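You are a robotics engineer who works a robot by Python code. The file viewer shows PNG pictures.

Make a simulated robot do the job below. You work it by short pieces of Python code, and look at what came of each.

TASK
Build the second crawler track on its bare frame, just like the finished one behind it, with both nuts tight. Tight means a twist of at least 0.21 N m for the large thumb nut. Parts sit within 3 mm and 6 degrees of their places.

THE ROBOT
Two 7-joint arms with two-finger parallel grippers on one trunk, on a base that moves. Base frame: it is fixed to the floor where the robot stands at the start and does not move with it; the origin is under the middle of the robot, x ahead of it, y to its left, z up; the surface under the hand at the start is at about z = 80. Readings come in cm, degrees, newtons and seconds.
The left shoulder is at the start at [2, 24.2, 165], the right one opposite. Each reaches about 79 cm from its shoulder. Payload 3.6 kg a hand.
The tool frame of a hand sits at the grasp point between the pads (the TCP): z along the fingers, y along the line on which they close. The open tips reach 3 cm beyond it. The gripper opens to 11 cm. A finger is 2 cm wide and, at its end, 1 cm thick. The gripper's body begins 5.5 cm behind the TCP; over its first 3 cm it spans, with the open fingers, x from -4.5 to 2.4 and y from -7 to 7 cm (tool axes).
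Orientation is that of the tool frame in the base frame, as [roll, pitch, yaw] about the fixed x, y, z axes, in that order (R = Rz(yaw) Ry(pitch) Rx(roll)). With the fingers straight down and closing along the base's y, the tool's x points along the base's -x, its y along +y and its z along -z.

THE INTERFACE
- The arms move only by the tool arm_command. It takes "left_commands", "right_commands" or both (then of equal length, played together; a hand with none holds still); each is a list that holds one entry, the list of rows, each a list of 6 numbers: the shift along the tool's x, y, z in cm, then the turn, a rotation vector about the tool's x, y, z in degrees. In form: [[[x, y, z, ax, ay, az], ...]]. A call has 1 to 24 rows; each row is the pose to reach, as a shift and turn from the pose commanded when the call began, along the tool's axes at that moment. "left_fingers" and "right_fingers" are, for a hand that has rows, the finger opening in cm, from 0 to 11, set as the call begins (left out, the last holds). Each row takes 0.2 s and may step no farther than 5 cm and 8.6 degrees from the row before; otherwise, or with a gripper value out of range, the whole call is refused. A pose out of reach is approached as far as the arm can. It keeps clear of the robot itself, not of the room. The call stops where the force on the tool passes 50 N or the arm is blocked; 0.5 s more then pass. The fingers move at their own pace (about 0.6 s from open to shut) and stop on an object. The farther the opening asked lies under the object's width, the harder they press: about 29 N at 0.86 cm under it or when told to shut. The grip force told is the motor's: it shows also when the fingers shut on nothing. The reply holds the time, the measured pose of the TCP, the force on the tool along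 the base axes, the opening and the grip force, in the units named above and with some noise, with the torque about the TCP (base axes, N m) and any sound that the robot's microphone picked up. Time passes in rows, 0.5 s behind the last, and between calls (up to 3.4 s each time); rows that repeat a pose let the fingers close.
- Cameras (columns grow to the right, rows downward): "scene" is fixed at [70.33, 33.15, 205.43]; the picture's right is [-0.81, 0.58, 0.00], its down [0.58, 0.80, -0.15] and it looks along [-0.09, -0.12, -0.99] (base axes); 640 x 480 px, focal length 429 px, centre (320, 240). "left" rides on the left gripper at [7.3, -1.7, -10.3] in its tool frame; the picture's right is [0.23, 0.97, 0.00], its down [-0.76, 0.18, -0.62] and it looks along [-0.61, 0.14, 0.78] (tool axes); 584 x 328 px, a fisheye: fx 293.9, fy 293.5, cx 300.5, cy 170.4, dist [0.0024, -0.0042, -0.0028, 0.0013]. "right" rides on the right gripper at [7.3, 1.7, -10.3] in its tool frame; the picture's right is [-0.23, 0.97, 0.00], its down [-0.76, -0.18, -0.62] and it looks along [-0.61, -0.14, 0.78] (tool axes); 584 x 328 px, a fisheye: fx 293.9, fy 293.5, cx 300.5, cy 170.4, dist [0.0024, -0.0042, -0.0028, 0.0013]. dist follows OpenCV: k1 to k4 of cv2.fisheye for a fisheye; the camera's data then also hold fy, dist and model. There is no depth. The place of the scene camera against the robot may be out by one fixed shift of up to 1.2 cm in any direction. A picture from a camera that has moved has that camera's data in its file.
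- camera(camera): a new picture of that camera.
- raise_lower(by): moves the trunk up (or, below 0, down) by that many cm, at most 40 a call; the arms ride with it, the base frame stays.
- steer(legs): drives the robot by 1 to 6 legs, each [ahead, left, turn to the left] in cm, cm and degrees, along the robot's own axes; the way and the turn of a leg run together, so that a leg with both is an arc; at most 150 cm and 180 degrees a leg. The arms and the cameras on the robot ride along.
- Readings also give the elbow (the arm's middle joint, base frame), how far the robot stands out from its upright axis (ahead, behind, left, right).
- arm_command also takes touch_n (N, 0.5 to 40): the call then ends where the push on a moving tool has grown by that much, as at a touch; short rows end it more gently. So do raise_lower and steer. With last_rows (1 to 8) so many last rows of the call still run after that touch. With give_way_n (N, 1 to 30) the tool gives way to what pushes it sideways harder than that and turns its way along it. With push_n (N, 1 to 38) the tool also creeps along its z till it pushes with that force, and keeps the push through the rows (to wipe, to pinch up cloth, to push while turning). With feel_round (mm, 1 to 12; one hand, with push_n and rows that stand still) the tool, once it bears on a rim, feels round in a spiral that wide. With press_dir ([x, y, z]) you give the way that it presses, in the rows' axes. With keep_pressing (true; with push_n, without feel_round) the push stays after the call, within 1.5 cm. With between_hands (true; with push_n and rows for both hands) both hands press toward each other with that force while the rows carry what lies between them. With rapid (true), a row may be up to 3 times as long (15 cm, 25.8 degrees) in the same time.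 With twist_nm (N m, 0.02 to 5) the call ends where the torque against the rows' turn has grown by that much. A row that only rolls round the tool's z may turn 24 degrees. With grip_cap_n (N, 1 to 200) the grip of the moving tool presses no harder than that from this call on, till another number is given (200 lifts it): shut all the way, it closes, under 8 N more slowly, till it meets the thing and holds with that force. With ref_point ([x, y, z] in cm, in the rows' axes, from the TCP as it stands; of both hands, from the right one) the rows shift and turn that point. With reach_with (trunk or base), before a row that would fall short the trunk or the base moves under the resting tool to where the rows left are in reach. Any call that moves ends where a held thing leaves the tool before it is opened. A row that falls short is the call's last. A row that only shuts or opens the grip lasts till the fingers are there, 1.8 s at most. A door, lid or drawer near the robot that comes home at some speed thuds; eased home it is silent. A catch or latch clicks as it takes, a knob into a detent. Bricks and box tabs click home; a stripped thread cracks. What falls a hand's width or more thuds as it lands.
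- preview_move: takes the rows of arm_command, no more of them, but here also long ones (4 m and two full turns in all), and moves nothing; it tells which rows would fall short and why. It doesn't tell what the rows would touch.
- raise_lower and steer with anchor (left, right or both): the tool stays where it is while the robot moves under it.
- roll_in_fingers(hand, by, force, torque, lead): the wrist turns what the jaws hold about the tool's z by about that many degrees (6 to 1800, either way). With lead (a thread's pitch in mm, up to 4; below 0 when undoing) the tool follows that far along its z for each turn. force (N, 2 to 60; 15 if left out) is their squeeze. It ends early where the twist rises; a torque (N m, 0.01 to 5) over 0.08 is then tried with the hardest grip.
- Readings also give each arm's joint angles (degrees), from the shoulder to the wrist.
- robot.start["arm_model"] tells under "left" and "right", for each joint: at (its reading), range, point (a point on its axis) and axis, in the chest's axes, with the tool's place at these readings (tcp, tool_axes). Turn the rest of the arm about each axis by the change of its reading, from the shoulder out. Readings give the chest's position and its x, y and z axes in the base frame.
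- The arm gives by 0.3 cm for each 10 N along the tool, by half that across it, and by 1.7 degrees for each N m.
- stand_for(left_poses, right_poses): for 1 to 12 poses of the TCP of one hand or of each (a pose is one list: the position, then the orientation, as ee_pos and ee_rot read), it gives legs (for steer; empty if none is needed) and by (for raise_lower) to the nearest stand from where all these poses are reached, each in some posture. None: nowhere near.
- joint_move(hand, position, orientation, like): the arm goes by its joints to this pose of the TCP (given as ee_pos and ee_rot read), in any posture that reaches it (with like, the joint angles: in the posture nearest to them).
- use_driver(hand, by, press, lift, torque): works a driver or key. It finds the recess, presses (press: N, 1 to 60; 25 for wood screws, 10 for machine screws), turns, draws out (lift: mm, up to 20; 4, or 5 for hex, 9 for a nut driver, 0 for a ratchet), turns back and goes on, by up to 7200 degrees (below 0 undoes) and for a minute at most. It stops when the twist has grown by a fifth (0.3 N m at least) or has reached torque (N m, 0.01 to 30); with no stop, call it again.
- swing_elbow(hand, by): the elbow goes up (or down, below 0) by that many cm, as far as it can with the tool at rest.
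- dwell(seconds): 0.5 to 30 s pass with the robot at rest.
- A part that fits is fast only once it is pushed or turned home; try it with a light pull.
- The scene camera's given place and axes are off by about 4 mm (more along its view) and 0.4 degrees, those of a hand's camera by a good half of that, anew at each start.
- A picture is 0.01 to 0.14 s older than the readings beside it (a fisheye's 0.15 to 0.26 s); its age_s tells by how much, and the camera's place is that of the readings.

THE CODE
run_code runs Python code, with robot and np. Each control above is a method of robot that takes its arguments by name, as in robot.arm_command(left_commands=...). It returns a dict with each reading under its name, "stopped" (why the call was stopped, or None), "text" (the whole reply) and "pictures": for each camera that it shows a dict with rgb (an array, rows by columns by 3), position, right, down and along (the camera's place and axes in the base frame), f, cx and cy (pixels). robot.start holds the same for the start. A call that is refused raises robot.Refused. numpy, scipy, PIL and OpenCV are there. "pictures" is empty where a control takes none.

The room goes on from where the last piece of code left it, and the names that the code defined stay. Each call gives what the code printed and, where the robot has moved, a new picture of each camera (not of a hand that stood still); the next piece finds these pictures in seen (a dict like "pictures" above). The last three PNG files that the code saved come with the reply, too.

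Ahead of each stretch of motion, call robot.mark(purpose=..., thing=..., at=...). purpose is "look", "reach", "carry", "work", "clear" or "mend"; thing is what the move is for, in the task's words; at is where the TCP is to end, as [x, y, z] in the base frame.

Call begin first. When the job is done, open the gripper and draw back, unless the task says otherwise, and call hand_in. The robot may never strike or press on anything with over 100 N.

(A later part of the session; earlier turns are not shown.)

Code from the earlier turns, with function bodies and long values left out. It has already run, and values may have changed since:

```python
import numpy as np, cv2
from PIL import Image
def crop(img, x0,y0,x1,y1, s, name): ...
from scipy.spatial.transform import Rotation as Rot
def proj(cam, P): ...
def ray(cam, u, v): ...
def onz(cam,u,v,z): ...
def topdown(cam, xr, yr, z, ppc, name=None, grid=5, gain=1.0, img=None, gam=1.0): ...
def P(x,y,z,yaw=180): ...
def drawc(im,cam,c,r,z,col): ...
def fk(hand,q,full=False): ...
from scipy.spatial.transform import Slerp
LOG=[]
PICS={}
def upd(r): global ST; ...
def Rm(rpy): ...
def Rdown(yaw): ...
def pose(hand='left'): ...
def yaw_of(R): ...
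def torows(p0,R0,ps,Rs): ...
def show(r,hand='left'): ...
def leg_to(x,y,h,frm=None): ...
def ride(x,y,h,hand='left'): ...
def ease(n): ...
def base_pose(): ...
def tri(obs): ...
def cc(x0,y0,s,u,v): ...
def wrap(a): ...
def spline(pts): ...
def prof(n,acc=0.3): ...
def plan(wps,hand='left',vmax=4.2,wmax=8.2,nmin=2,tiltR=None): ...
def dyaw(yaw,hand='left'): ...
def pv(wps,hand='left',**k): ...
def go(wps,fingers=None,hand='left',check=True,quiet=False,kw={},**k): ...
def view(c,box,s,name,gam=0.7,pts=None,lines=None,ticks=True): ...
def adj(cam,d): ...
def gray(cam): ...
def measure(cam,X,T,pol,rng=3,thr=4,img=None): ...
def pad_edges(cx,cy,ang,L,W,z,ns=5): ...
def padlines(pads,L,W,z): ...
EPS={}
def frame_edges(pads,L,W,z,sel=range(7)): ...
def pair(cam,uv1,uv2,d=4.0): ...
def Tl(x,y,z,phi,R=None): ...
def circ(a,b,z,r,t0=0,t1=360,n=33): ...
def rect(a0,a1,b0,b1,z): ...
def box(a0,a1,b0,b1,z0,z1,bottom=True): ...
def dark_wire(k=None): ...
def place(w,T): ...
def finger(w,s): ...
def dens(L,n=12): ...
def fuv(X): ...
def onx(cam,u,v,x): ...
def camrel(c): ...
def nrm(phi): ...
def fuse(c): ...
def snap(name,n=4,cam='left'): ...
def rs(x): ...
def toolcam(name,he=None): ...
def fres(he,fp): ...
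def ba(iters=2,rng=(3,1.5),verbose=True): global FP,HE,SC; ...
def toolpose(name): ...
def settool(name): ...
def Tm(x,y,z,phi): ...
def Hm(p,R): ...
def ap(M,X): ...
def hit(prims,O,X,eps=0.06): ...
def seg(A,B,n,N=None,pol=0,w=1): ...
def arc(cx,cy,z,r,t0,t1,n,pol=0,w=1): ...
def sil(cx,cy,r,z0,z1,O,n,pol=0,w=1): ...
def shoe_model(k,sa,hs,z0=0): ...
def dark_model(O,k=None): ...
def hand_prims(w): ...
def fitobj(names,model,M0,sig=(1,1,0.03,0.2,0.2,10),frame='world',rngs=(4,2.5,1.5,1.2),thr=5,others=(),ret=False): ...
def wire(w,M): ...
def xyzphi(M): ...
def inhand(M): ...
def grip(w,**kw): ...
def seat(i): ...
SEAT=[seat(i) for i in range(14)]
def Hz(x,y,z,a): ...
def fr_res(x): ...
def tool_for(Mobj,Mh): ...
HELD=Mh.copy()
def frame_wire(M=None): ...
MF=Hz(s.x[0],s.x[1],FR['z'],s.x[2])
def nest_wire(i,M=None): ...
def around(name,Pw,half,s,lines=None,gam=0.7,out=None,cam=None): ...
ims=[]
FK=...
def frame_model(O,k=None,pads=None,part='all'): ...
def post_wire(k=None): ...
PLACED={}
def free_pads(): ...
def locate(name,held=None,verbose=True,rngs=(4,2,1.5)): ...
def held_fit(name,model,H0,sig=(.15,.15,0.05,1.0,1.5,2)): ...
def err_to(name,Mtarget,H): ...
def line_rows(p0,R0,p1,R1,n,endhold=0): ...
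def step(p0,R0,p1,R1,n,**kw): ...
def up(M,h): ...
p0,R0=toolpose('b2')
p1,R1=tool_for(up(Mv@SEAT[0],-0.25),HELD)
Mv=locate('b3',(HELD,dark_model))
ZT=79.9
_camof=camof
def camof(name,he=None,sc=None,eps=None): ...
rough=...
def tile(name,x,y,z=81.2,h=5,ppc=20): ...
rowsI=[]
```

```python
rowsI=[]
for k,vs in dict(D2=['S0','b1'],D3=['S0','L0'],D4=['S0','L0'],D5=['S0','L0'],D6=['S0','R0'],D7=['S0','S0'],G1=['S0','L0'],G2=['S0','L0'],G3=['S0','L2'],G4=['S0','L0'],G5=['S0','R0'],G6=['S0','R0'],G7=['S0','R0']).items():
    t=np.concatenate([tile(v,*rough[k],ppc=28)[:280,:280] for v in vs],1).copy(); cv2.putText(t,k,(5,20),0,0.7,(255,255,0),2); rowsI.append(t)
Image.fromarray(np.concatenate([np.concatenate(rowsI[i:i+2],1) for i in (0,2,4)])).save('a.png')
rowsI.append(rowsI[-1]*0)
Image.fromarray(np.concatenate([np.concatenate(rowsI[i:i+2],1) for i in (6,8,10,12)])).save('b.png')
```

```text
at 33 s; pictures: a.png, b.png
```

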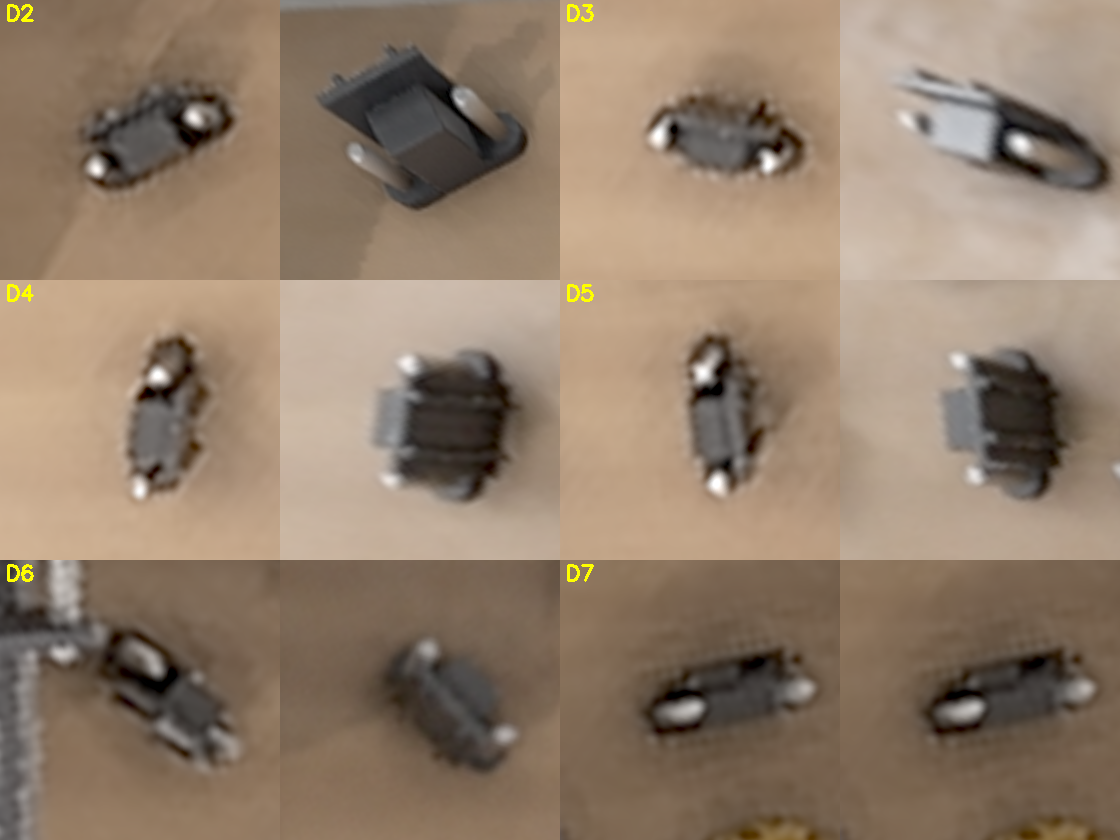

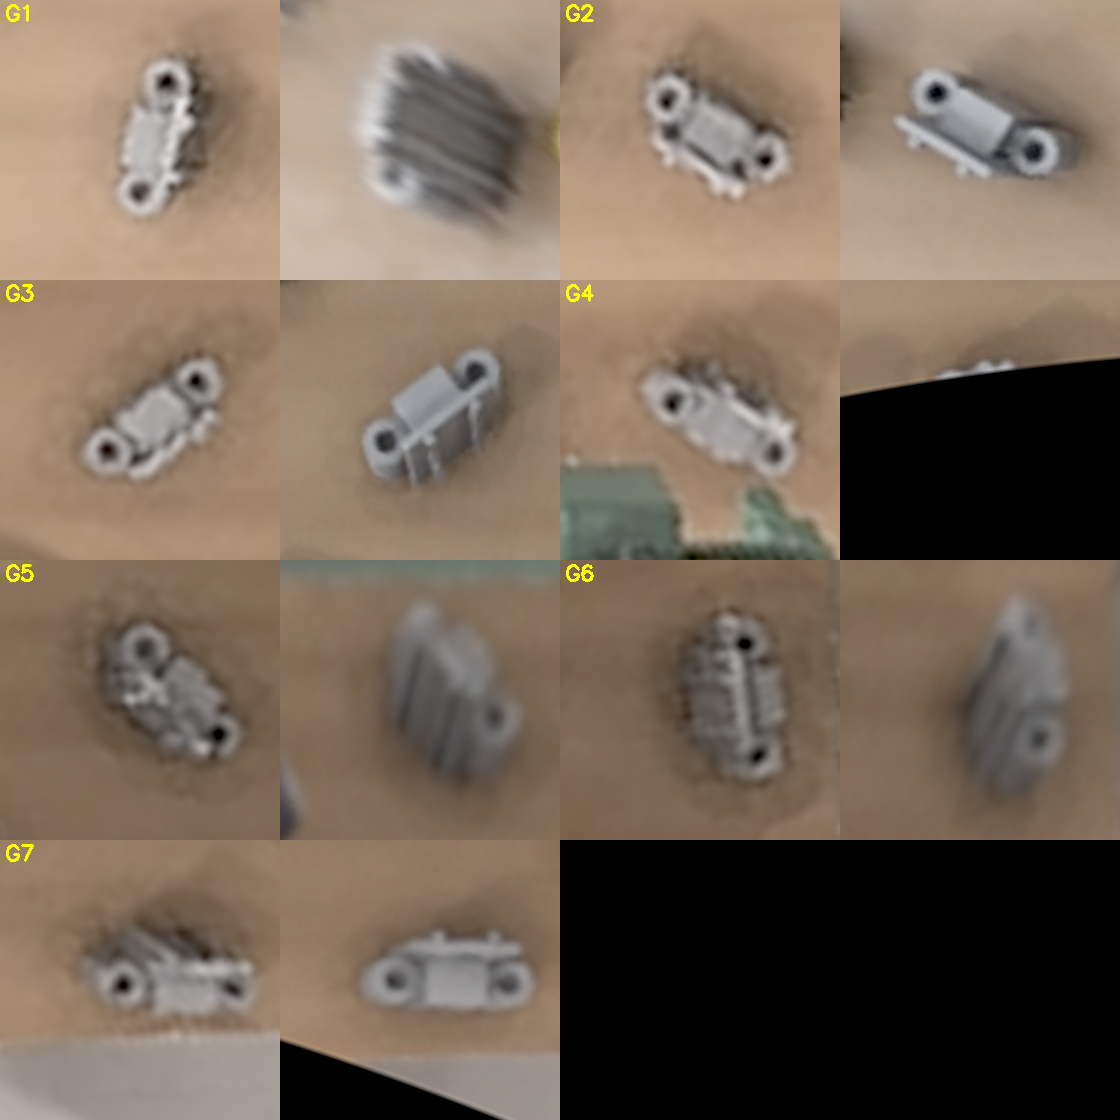

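```python
cS=camof('S0'); tc=toolcam('a2')
for uv in [(107,178),(75,237),(487,237),(509,290)]:
    d=ray(tc,*uv); print('body',uv,(tc['position']+d*(2.4-tc['position'][0])/d[0]).round(2))
view(cS,(330,60,450,130),8,'a.png',gam=0.8)
view(cS,(0,20,200,200),6,'b.png',gam=0.8)
view(cS,(370,400,520,480),7,'c.png',gam=0.8)
for uv in [(301,38.5),(141.5,154.5),(384,479),(632,419)]: print(onz(cS,*uv,ZT).round(2))
```

```text
body (107, 178) [ 2.4  -5.39 -5.65]
body (75, 237) [ 2.4  -5.28 -7.52]
body (487, 237) [ 2.4   5.34 -5.64]
body (509, 290) [ 2.4   5.25 -7.58]
[ 26.65 -39.07  79.9 ]
[ 88.37 -35.94  79.9 ]
[83.58 80.92 79.9 ]
[ 18.23 108.5   79.9 ]
at 33 s; pictures: a.png, b.png, c.png
```

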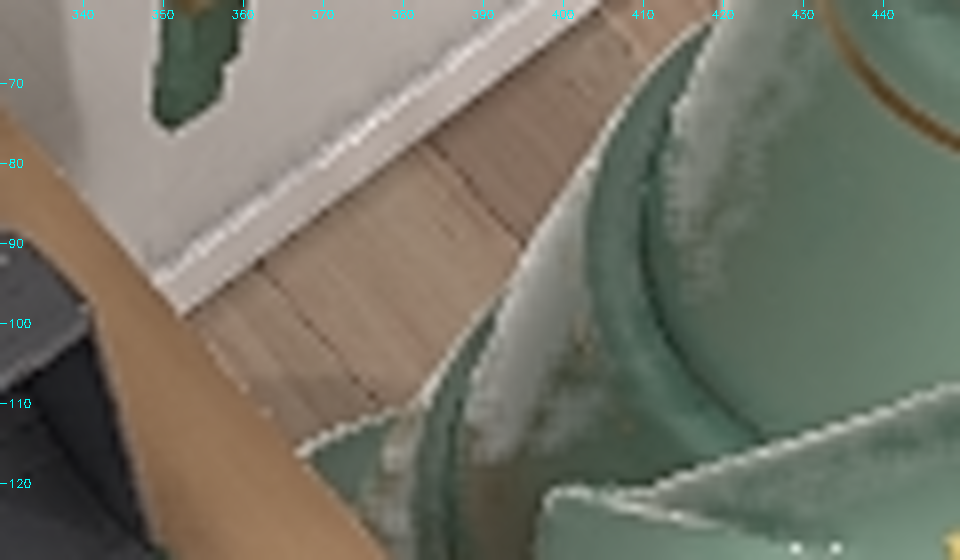

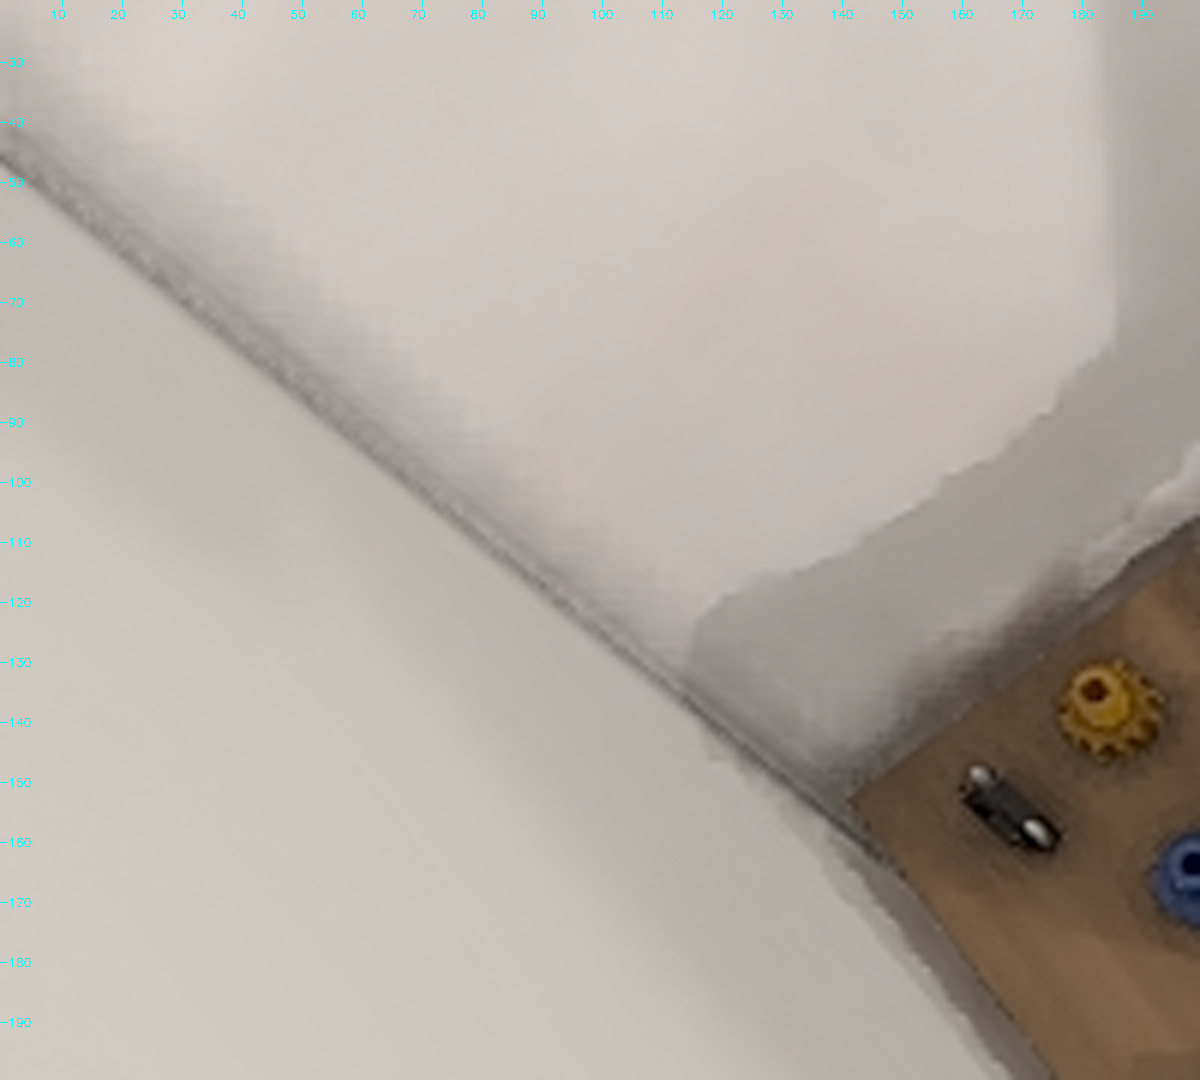

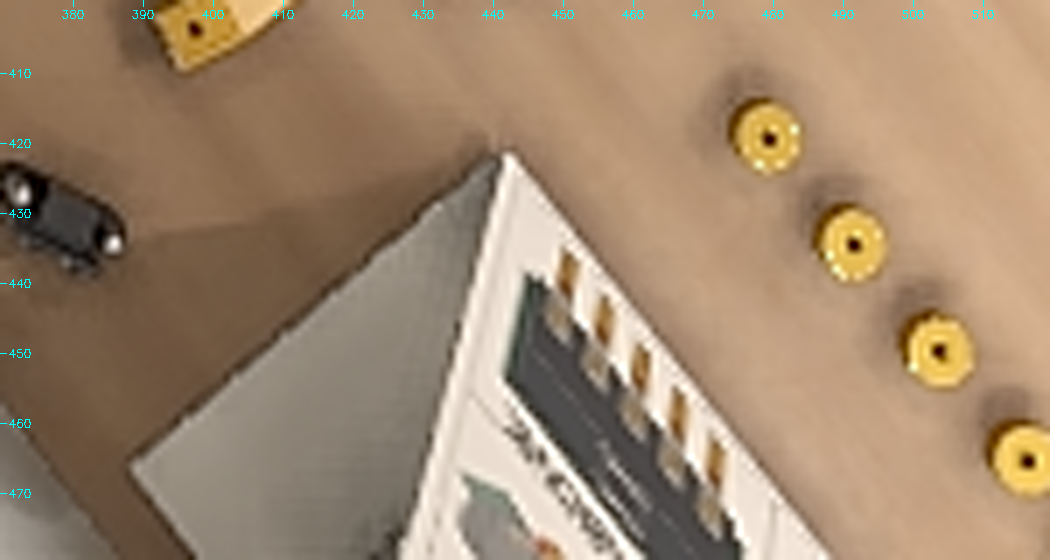

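```python
a=onz(cS,353,99.3,0); b=onz(cS,405,60.7,0); print('skirting',a.round(1),b.round(1))
t1=onz(cS,301,38.5,ZT); t2=onz(cS,141.5,153,ZT); t3=onz(cS,370,458,ZT)
d=(t2-t1)/np.linalg.norm(t2-t1); nr=np.array([d[1],-d[0],0]); print('dir',d,'skirting beyond table edge',(a-t1)@nr,(b-t1)@nr)
for uv in [(0,44.5),(60,93),(140,157)]:
    q=ray(cS,*uv)
    for gap in (1,2,3):
        X=cS['position']+q*(((t1-cS['position'])@nr+gap)/(q@nr)); print(uv,gap,X.round(1),'beyond back edge',((X-t2)@d).round(1))
print('leaflet',onz(cS,442,421,ZT).round(1),onz(cS,388,466,ZT).round(1),'table back',t3.round(1))
OBJ={}
for k,(x,y,ph),vs in [('D2',(77.2,69.6,25),['b1','b2','b3']),('D3',(47.2,58.7,-14),['S0','L0']),('D4',(34.0,59.0,-100),['S0','L0']),('D5',(34.2,49.0,-84),['S0','L0']),('D6',(38.7,-23.5,135),['S0']),('D7',(81.4,-29.5,11),['S0'])]:
    M,info=fitobj(vs,dark_model,Tm(x,y,ZT,ph),rngs=(4,3,2,1.2) if k=='D2' else (1.5,1,1)); OBJ[k]=M; print(k,xyzphi(M),info)
ims=[around(v,OBJ[k][:3,3]+[0,0,1.5],h,s_,wire(dark_wire(),OBJ[k]),gam=0.6) for k,v,h,s_ in [('D2','b1',45,4),('D3','S0',15,12),('D3','L0',20,9),('D4','S0',15,12),('D4','L0',20,9),('D5','S0',15,12),('D5','L0',20,9),('D6','S0',15,12),('D7','S0',15,12)]]
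Image.fromarray(np.concatenate([np.concatenate(ims[i:i+3],1) for i in (0,3,6)])).save('a.png')
```

```text
skirting [ -3.3 -41.9   0. ] [-37.6 -43.3   0. ]
dir [0.99901834 0.04429845 0.        ] skirting beyond table edge 1.456481907960455 1.4069501765439316
(0, 44.5) 1 [ 89.9 -37.3 135.6] beyond back edge 1.8
(0, 44.5) 2 [ 90.2 -38.3 134.6] beyond back edge 2.0
(0, 44.5) 3 [ 90.5 -39.2 133.6] beyond back edge 2.2
(60, 93) 1 [ 89.9 -37.3 118. ] beyond back edge 1.7
(60, 93) 2 [ 90.2 -38.3 116.7] beyond back edge 2.0
(60, 93) 3 [ 90.5 -39.2 115.5] beyond back edge 2.2
(140, 157) 1 [ 89.6 -37.3  76.7] beyond back edge 1.5
(140, 157) 2 [ 89.9 -38.3  74.9] beyond back edge 1.7
(140, 157) 3 [ 90.2 -39.3  73.1] beyond back edge 1.9
leaflet [61.5 78.3 79.9] [80.7 78.9 79.9] table back [83.5 74.4 79.9]
D2 [77.09 69.49 79.89 28.49] {'n': 207, 'nvis': 307, 'med': 0.5, 'inl': 140, 'dx': [0.05, -0.14, -0.01, 0.01, 0.07, 3.49]}
Traceback (most recent call last):
  File "code33", line 12, in <module>
    M,info=fitobj(vs,dark_model,Tm(x,y,ZT,ph),rngs=(4,3,2,1.2) if k=='D2' else (1.5,1,1)); OBJ[k]=M; print(k,xyzphi(M),info)
           ~~~~~~^^^^^^^^^^^^^^^^^^^^^^^^^^^^^^^^^^^^^^^^^^^^^^^^^^^^^^^^^^^^^^^^^^^^^^^^
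  File "code22", line 68, in fitobj
    Hi=np.linalg.inv(Ht[n]); vis&=~hit(hand_prims(PICS[n]['w']),ap(Hi,c['position']),ap(Hi,Xw),eps=0.2)
                                                  ~~~~~~~^^^^^
KeyError: 'w'
at 33 s; pictures: none, as the robot has not moved
```

```python
for n in ('L0','L1','L2'): PICS[n]['w']=10.98
for k,(x,y,ph),vs in [('D3',(47.2,58.7,-14),['S0','L0']),('D4',(34.0,59.0,-100),['S0','L0']),('D5',(34.2,49.0,-84),['S0','L0']),('D6',(38.7,-23.9,135),['S0']),('D7',(81.4,-29.9,11),['S0'])]:
    M,info=fitobj(vs,dark_model,Tm(x,y,ZT,ph),rngs=(1.5,1,1)); OBJ[k]=M; print(k,xyzphi(M),info)
ims=[around(v,OBJ[k][:3,3]+[0,0,1.5],h,s_,wire(dark_wire(),OBJ[k]),gam=0.6) for k,v,h,s_ in [('D2','b1',45,4),('D3','S0',15,12),('D3','L0',20,9),('D4','S0',15,12),('D4','L0',20,9),('D5','S0',15,12),('D5','L0',20,9),('D6','S0',15,12),('D7','S0',15,12)]]
Image.fromarray(np.concatenate([np.concatenate(ims[i:i+3],1) for i in (0,3,6)])).save('a.png')
def hand_wire(sy=-1):
    o=[(l,(255,255,0)) for l in box(-4.5,2.4,-5.35,5.35,-8.5,-5.5)]+[(l,(255,0,0)) for l in box(6.5,9.5,sy*1.7-2,sy*1.7+2,-13,-9.5)]
    return o+[(circ(0,0,-19,4.5),(0,255,255)),(circ(0,0,-13.5,4.0),(0,255,255))]
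HL=Hm(np.array(robot.start['left_ee_pos']),Rm(robot.start['left_ee_rot'])); HR=Hm(np.array(robot.start['right_ee_pos']),Rm(robot.start['right_ee_rot']))
PICS['S1']=PICS['s1']['scene']; H1=Hm([50.02,8.84,107.98],Rm([-179.9,0,147.4])); H2=Hm([29.01,-14.71,112.94],Rm([180,0.1,147.5]))
ims=[around('S0',ap(HL,[0,0,-9]),50,6,wire(hand_wire(),HL),gam=0.9),around('S0',ap(HR,[0,0,-9]),50,6,wire(hand_wire(1),HR),gam=0.9),around('S1',ap(H1,[0,0,-9]),50,6,wire(hand_wire(),H1),gam=0.9),around('S1',ap(H2,[0,0,-9]),50,6,wire(hand_wire(1),H2),gam=0.9)]
Image.fromarray(np.concatenate([np.concatenate(ims[i:i+2],1) for i in (0,2)])).save('b.png')
```

```text
D3 [ 46.87  58.73  79.95 -13.04] {'n': 166, 'nvis': 210, 'med': 0.17, 'inl': 145, 'dx': [0.05, -0.33, 0.05, -0.01, 0.0, 0.96]}
D4 [  34.01   59.07   79.92 -105.24] {'n': 90, 'nvis': 201, 'med': 0.34, 'inl': 69, 'dx': [0.01, -0.07, 0.02, -0.01, 0.0, -5.24]}
D5 [ 33.91  48.84  79.93 -82.36] {'n': 167, 'nvis': 210, 'med': 0.24, 'inl': 154, 'dx': [0.31, 0.13, 0.03, 0.03, 0.01, 1.64]}
D6 [ 38.94 -23.5   79.9  131.4 ] {'n': 58, 'nvis': 106, 'med': 0.34, 'inl': 41, 'dx': [0.45, 0.11, -0.0, 0.0, -0.01, -3.6]}
D7 [ 81.43 -30.18  79.9   10.95] {'n': 66, 'nvis': 110, 'med': 0.25, 'inl': 54, 'dx': [0.29, -0.02, 0.0, -0.0, -0.02, -0.05]}
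at 33 s; pictures: a.png, b.png
```

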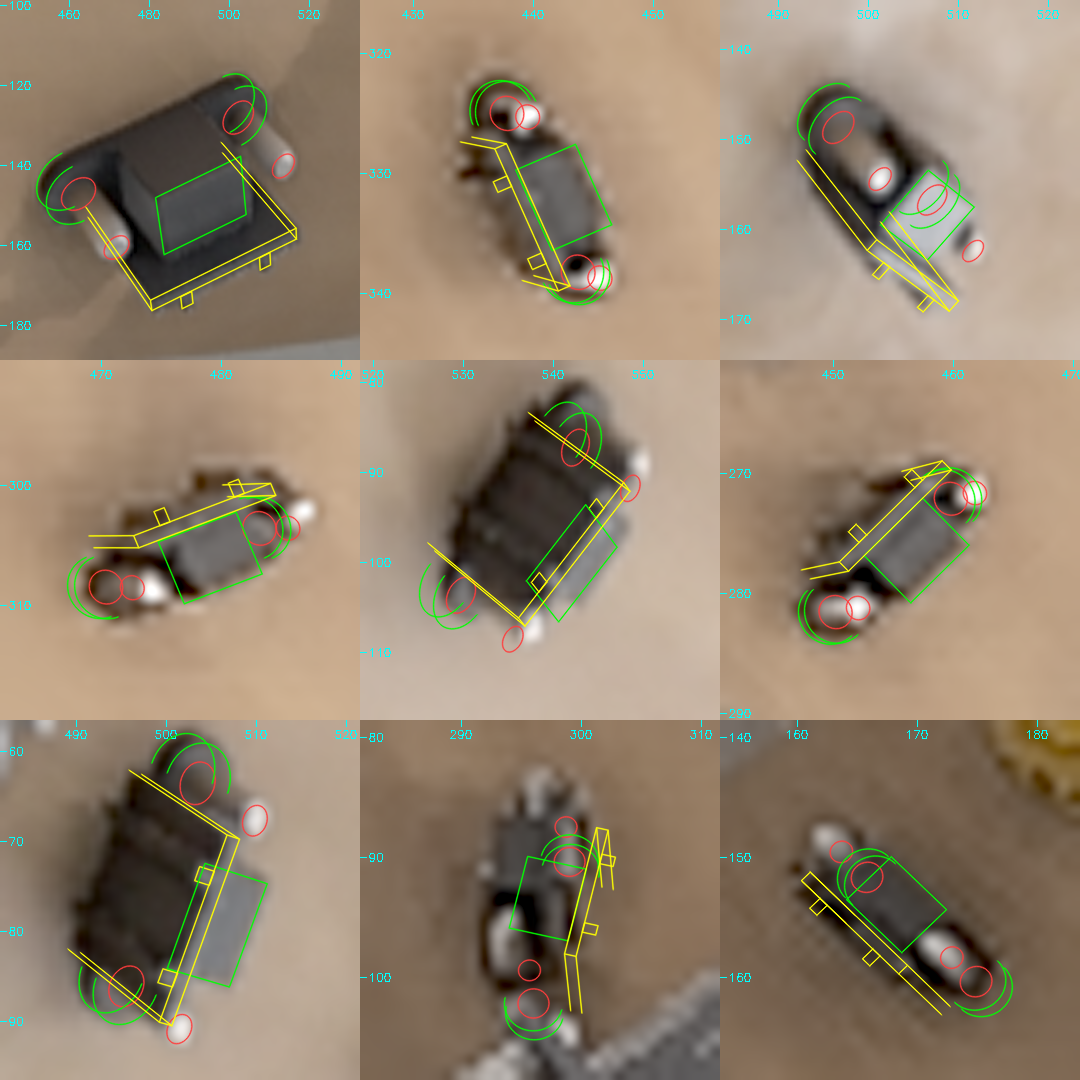

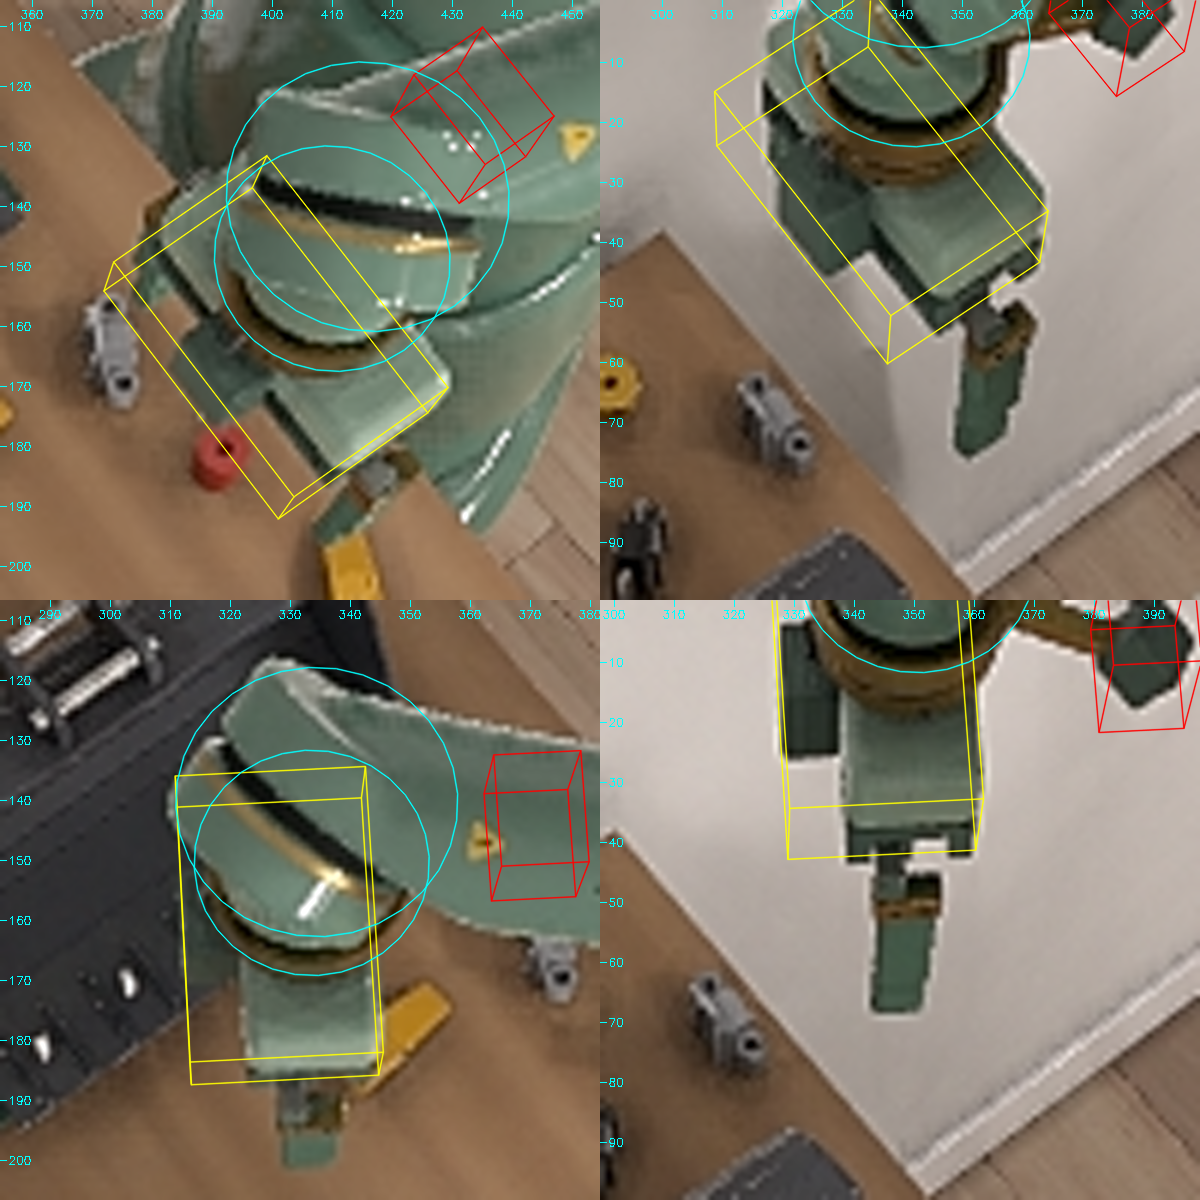

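```python
OBJ['D4']=fitobj(['S0','L0'],dark_model,Tm(33.55,59.15,ZT,-100),rngs=(1.5,1,1))[0]; OBJ['D6']=fitobj(['S0'],dark_model,Tm(39.0,-24.2,ZT,137),rngs=(1.5,1,1))[0]
print(xyzphi(OBJ['D4']),xyzphi(OBJ['D6']))
def grasp_pt(M,h=4.25): return ap(M,[0,0.38,h])
p,_=pose()
for k,yw in [('D4',170),('D5',188),('D3',77),('D3',257)]:
    g=grasp_pt(OBJ[k]); dy=dyaw(yw)
    print(k,pv([[p[0],p[1],92,0],[p[0]-5,p[1],93,dy*.1],[g[0],g[1],92,dy],[g[0],g[1],g[2],dy]]))
```

```text
[ 33.58  59.19  79.94 -99.26] [ 39.16 -24.34  79.9  133.72]
D4 (14, 'every row is in reach')
D5 (14, 'left hand would fall short: row 11, 12, 13 (row 11: joint 2, 4 at its end (1 is at the shoulder); short by 1.1 cm and 1.0 degrees; another posture of the arm reaches the last pose; with reach_with the robot looks for a place from which the rows are in reach)')
D3 (15, 'every row is in reach')
D3 (16, 'every row is in reach')
at 33 s; pictures: scene
```

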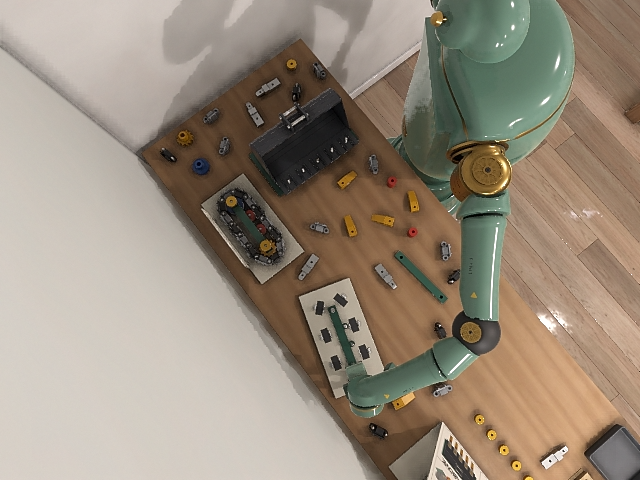

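```python
KF=dict(p=pose()[0].copy(),R=pose()[1].copy(),P=np.diag([.12**2]*3+[np.radians(.25)**2]*3))
def skew(v): return np.array([[0,-v[2],v[1]],[v[2],0,-v[0]],[-v[1],v[0],0]])
def kf_meas(sp=0.12,sr=0.25):
    p,R=pose(); y=np.r_[p-KF['p'],Rot.from_matrix(R@KF['R'].T).as_rotvec()]
    K=KF['P']@np.linalg.inv(KF['P']+np.diag([sp**2]*3+[np.radians(sr)**2]*3)); dx=K@y
    KF['p']=KF['p']+dx[:3]; KF['R']=Rot.from_rotvec(dx[3:]).as_matrix()@KF['R']; KF['P']=(np.eye(6)-K)@KF['P']
    KF['innov']=np.r_[y[:3],np.degrees(y[3:])].round(2)
def kf_reset():
    KF.update(p=pose()[0].copy(),R=pose()[1].copy(),P=np.diag([.12**2]*3+[np.radians(.25)**2]*3))
def cmd(rows,**kw):
    rows=[[float(v) for v in w] for w in rows]
    r=upd(robot.arm_command(left_commands=[rows],**kw)); LOG[-1]['rows']=rows
    d=KF['R']@np.array(rows[-1][:3]); F=np.eye(6); F[:3,3:]=-skew(d)
    KF['p']=KF['p']+d; KF['R']=KF['R']@Rot.from_rotvec(rows[-1][3:],degrees=True).as_matrix()
    KF['P']=F@KF['P']@F.T+np.diag([.02**2]*3+[np.radians(.03)**2]*3)
    if r['stopped']:
        if "row's line" in r['stopped'] and np.linalg.norm(d)>0 and np.linalg.norm(rows[-1][3:])<3: KF['P'][:3,:3]+=np.outer(d,d)*4
        else: kf_reset(); return r
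    if 'out of reach' in r['text'] or any(k in kw for k in ('push_n','give_way_n')): kf_reset(); return r
    kf_meas(); return r
ROLL=dict(w=8.2)
def plan(wps,hand='left',vmax=4.2,wmax=None,nmin=2,tiltR=None):
    wmax=wmax or ROLL['w']
    p0,R0=KF['p'].copy(),KF['R'].copy(); y0=yaw_of(R0)
    sp=spline([list(p0)+[0]]+[list(w) for w in wps])
    u=np.linspace(0,1,600); Q=sp(u)
    Rend=Rdown(y0+Q[-1,3]) if tiltR is None else tiltR@Rdown(y0+Q[-1,3])
    e0=Rot.from_matrix(Rdown(y0).T@R0).as_rotvec(); e1=Rot.from_matrix(Rdown(y0+Q[-1,3]).T@Rend).as_rotvec()
    dt=np.degrees(np.linalg.norm(e1-e0))
    dl=np.linalg.norm(np.diff(Q[:,:3],axis=0),axis=1); da=np.abs(np.diff(Q[:,3]))+dt/599
    c=np.r_[0,np.cumsum(np.maximum(dl/vmax,da/wmax)+1e-9)]
    for n in range(nmin,200):
        s=prof(n,acc=min(0.4,2.5/n))
        if np.diff(np.r_[0,s]).max()*c[-1]<=1: break
    uu=np.interp(s*c[-1],c,u); q=sp(uu)
    Rs=[Rdown(y0+a)@Rot.from_rotvec(e0+(e1-e0)*w).as_matrix() for a,w in zip(q[:,3],uu)]
    return p0,R0,q[:,:3],Rs
def dyaw(yaw,hand='left'): return wrap(yaw-yaw_of(KF['R']))
def go(wps,fingers=None,check=True,kw={},**k):
    if check:
        n,t=pv(wps,'left',**k)
        if not t.startswith('every row is in reach'): raise RuntimeError('preview: '+t)
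    p0,R0,ps,Rs=plan(wps,'left',**k)
    for ch in np.array_split(np.arange(len(ps)),int(np.ceil(len(ps)/24))):
        a=dict(kw)
        if fingers is not None: a['left_fingers']=fingers
        r=cmd(torows(KF['p'],KF['R'],ps[ch],[Rs[i] for i in ch]),**a)
        if r['stopped']: break
    show(r); print('   rows',len(ps),'innov',KF.get('innov')); return r
def step(p0,R0,p1,R1,n,**kw):
    r=cmd(line_rows(p0,R0,p1,R1,n),**kw); show(r); return r
def grip(w,**kw):
    r=cmd([[0,0,0,0,0,0]],left_fingers=w,**kw); show(r); return r
p=KF['p'].copy()
robot.mark(purpose='clear',thing='dark track link',at=[p[0],p[1],p[2]+3])
r=grip(3.0)
c=snap('b4'); Mv=locate('b4',(HELD,dark_model))
def seat_check(name,i,model,Mv,sig=(.2,.2,.15,1.5,1.5,3)):
    oth=[(Mv@Mo,mo) for j,(Mo,mo) in PLACED.items() if j!=i]
    M0=Mv@(PLACED[i][0] if i in PLACED else SEAT[i]@Hm([0,0,0.0 if model is dark_model else GZ],np.eye(3)))
    M,info=fitobj(name,model,M0,sig=sig,others=oth,rngs=(3,2,1.2))
    D=np.linalg.inv(Mv@SEAT[i])@M; print('seat',i,D[:3,3].round(2),Rot.from_matrix(D[:3,:3]).as_rotvec(degrees=True).round(1),info['n'],info['med'],info['inl'])
    return np.linalg.inv(Mv)@M
PLACED[0]=(seat_check('b4',0,dark_model,Mv),dark_model)
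g=grasp_pt(OBJ['D4']); dy=dyaw(xyzphi(OBJ['D4'])[3]-90)
robot.mark(purpose='reach',thing='dark track link',at=list(g.round(1)))
r=go([[p[0],p[1],89,0],[p[0]-3,p[1]+1,92,0],[g[0]+6,g[1],91,dy],[g[0],g[1],89.5,dy],[g[0],g[1],87.5,dy]],fingers=4.2)
c=snap('c1'); M,info=fitobj('c1',dark_model,OBJ['D4'],sig=(1,1,0.08,.2,.2,8),rngs=(7,4,2.5,1.5)); print(xyzphi(M),info)
view(camof('c1'),(220,20,400,200),6,'b.png',gam=0.55,lines=wire(dark_wire(),M))
```

```text
t=33.8 stop: None | pos [73.69, 54.86, 85.41] rot [-179.8, -0.4, 164.7] F [0.0, 0.4, -0.1] T [0.0, 0.01, 0.03] w 3.01 gf 0.0 
   q [94.5, 88.1, -117.9, 65.6, 124.4, -72.8, 11.3] elbow [47.91, 54.55, 117.52] base [9.32, 13.98, -32.5] chest [13.53, 11.3, 119.31]
   >> left joints allow a turn about the tool's z of: [180.0, -160.0]
   >> stops so far: 1
frame {'n': 137, 'nvis': 201, 'med': 0.17, 'inl': 131, 'dx': [-0.02, 0.04, 0.02, 0.12, 0.05, -0.09]}
seat 0 [-0.03  0.06  0.03] [-0.1  0.5 -0.8] 82 0.38 58
t=36.8 stop: None | pos [33.4, 58.82, 87.41] rot [179.8, 0.4, 170.9] F [-0.1, 0.0, -0.1] T [0.02, 0.01, 0.02] w 4.2 gf 0.1 
   q [53.3, 141.4, -127.8, 128.8, 82.4, -19.6, 11.4] elbow [24.98, 57.94, 133.98] base [9.32, 13.98, -32.5] chest [13.52, 11.3, 119.28]
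   >> left joints allow a turn about the tool's z of: [360.0, -160.0]
   >> stops so far: 1
   rows 13 innov [-0.12  0.01 -0.09  0.13 -0.43  0.16]
[ 33.58  59.05  79.76 -98.87] {'n': 85, 'nvis': 106, 'med': 0.38, 'inl': 59, 'dx': [-0.02, 0.14, -0.18, 0.05, -0.13, 0.39]}
at 37 s; pictures: scene, left, b.png
```

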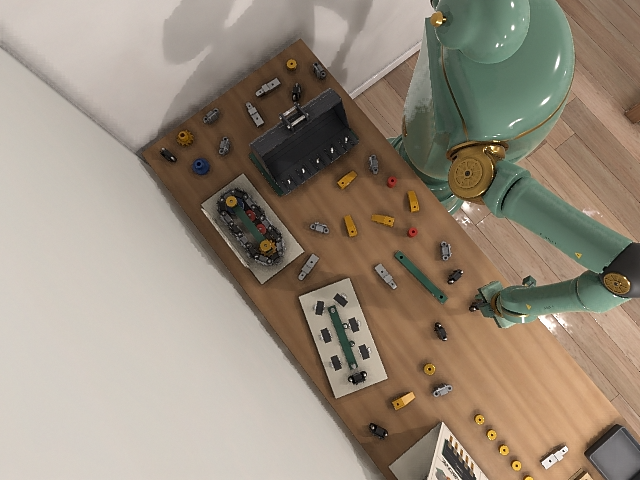

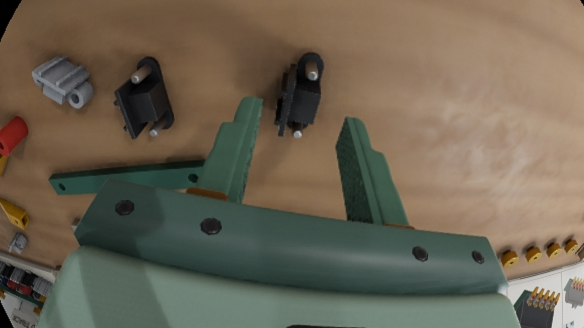

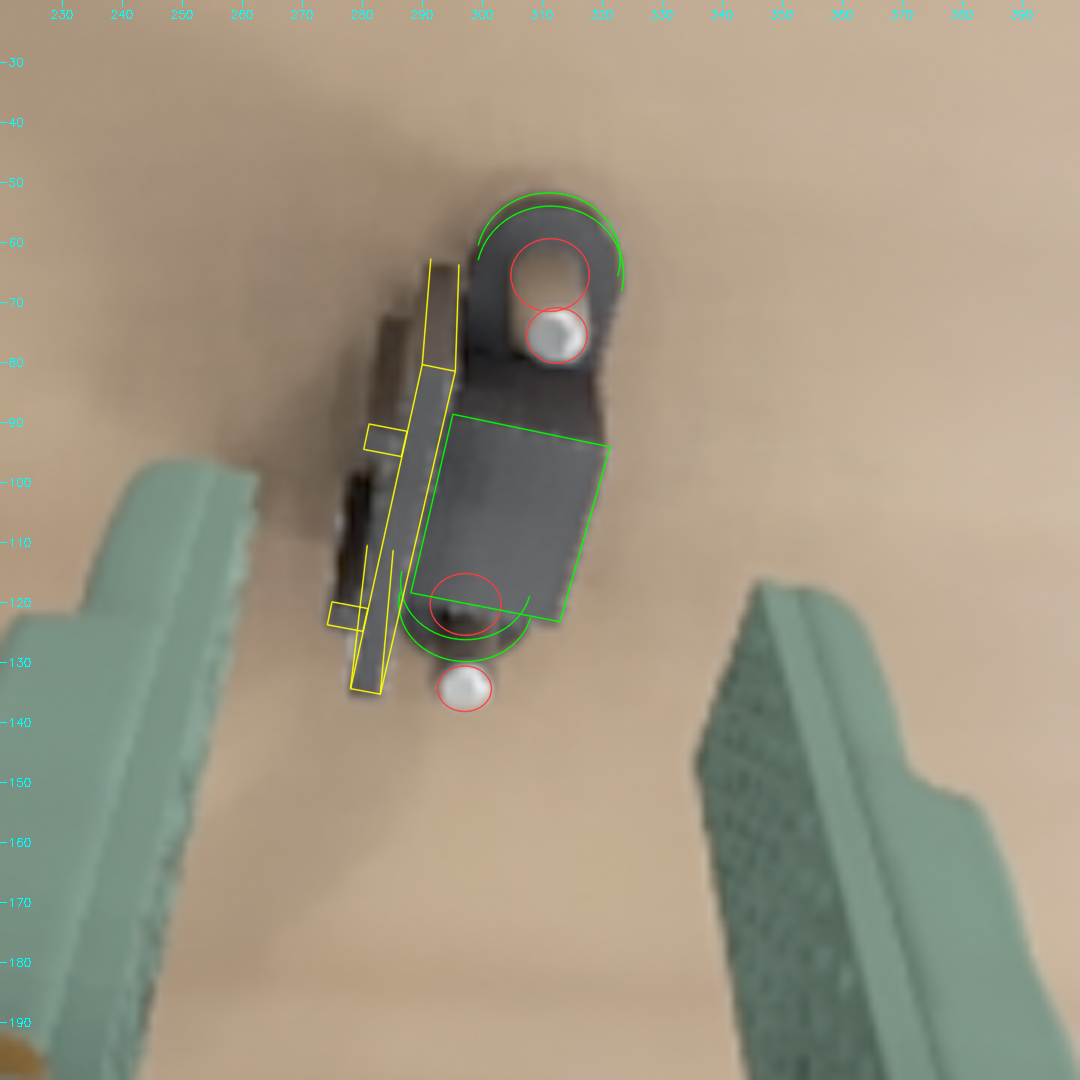

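```python
ZT=79.84
def ideal(s,h=4.25,b=0.38):
    M=np.eye(4); M[:3,:3]=np.diag([-s,s,-1.]); M[:3,3]=[0,-s*b,h]; return M
cnt=[0]
def nm(t): cnt[0]+=1; return '%s%d'%(t,cnt[0])
def pick(view_,M,model,h=4.25,b=0.38,close=1.2,open_=3.6,wirefn=None,tol=0.12):
    p0,R0=toolpose(view_); s=np.sign((R0.T@M[:3,1])[1]); H=ideal(s,h,b)
    Mu=Tm(*M[:3,3],xyzphi(M)[3]); p1,R1=tool_for(Mu,H)
    step(p0,R0,p1,R1,4,left_fingers=open_)
    for it in range(2):
        n=nm('g'); snap(n); Ht=Hm(*toolpose(n))
        M2,info=fitobj(n,model,Mu,sig=(.3,.3,0.08,.2,.2,3),rngs=(4,2,1.2)); H2=np.linalg.inv(Ht)@M2
        o,rv=inhand(H2); print('before closing',o,rv,info['n'],info['med'],info['inl'])
        if (abs(o[0])<tol and abs(o[1]-H[1,3])<0.35 and abs(rv[2])<3) or it: break
        p0,R0=toolpose(n); p1,R1=tool_for(Tm(*M2[:3,3],xyzphi(M2)[3]),H); step(p0,R0,p1,R1,1)
    r=grip(close); n=nm('h'); snap(n)
    H0=H.copy(); H0[0,3]=H2[0,3]; H0[2,3]=H2[2,3]
    H3=held_fit(n,model,H0)
    view(toolcam(n),(220,40,400,220),6,'a.png',gam=0.55,lines=wire((wirefn or dark_wire)(),H3))
    H0[:3,3]=(H0[:3,3]+H3[:3,3])/2; H0[1,3]=H3[1,3]; print('HELD',inhand(H0))
    return H0
HELD=pick('c1',M,dark_model)
```

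```text
t=38.1 stop: None | pos [33.25, 58.64, 83.9] rot [179.8, 0.4, 170.9] F [-0.3, 1.1, -0.4] T [-0.05, 0.03, 0.02] w 3.6 gf 0.1 
   q [58.0, 135.6, -133.5, 125.4, 67.7, -18.0, 25.1] elbow [26.77, 59.6, 131.06] base [9.32, 13.98, -32.5] chest [13.49, 11.31, 119.34]
   >> left joints allow a turn about the tool's z of: [360.0, -160.0]
   >> stops so far: 1
before closing [-0.14  0.44  4.13] [ 0.1  0.4 -0.3] 76 0.39 57
t=38.7 stop: None | pos [33.48, 58.72, 84.04] rot [-179.9, -0.4, 171.4] F [-0.4, 0.2, 0.7] T [0.0, 0.0, -0.01] w 3.6 gf 0.1 
   q [56.0, 134.5, -132.3, 125.2, 69.7, -17.2, 24.7] elbow [27.11, 59.54, 131.31] base [9.32, 13.98, -32.5] chest [13.48, 11.31, 119.34]
   >> left joints allow a turn about the tool's z of: [360.0, -160.0]
   >> stops so far: 1
before closing [-0.08  0.41  4.24] [-0.  -0.4 -0.1] 74 0.35 53
t=39.2 stop: None | pos [33.49, 58.72, 84.0] rot [-179.9, -0.4, 171.4] F [0.5, 0.4, -0.2] T [-0.01, -0.01, 0.01] w 2.28 gf 29.1 
   q [56.1, 134.4, -132.4, 125.1, 69.7, -17.2, 24.7] elbow [27.11, 59.54, 131.31] base [9.32, 13.98, -32.5] chest [13.5, 11.31, 119.34]
   >> left joints allow a turn about the tool's z of: [360.0, -160.0]
   >> stops so far: 1
held (array([-0.05,  0.45,  4.25]), array([-0.3, -0.5,  0.5])) {'n': 62, 'nvis': 96, 'med': 0.25, 'inl': 48, 'dx': [0.03, -0.07, -0.01, -0.35, 0.47, -0.48]}
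HELD (array([-0.06,  0.45,  4.25]), array([0., 0., 0.]))
at 39 s; pictures: scene, left, a.png
```

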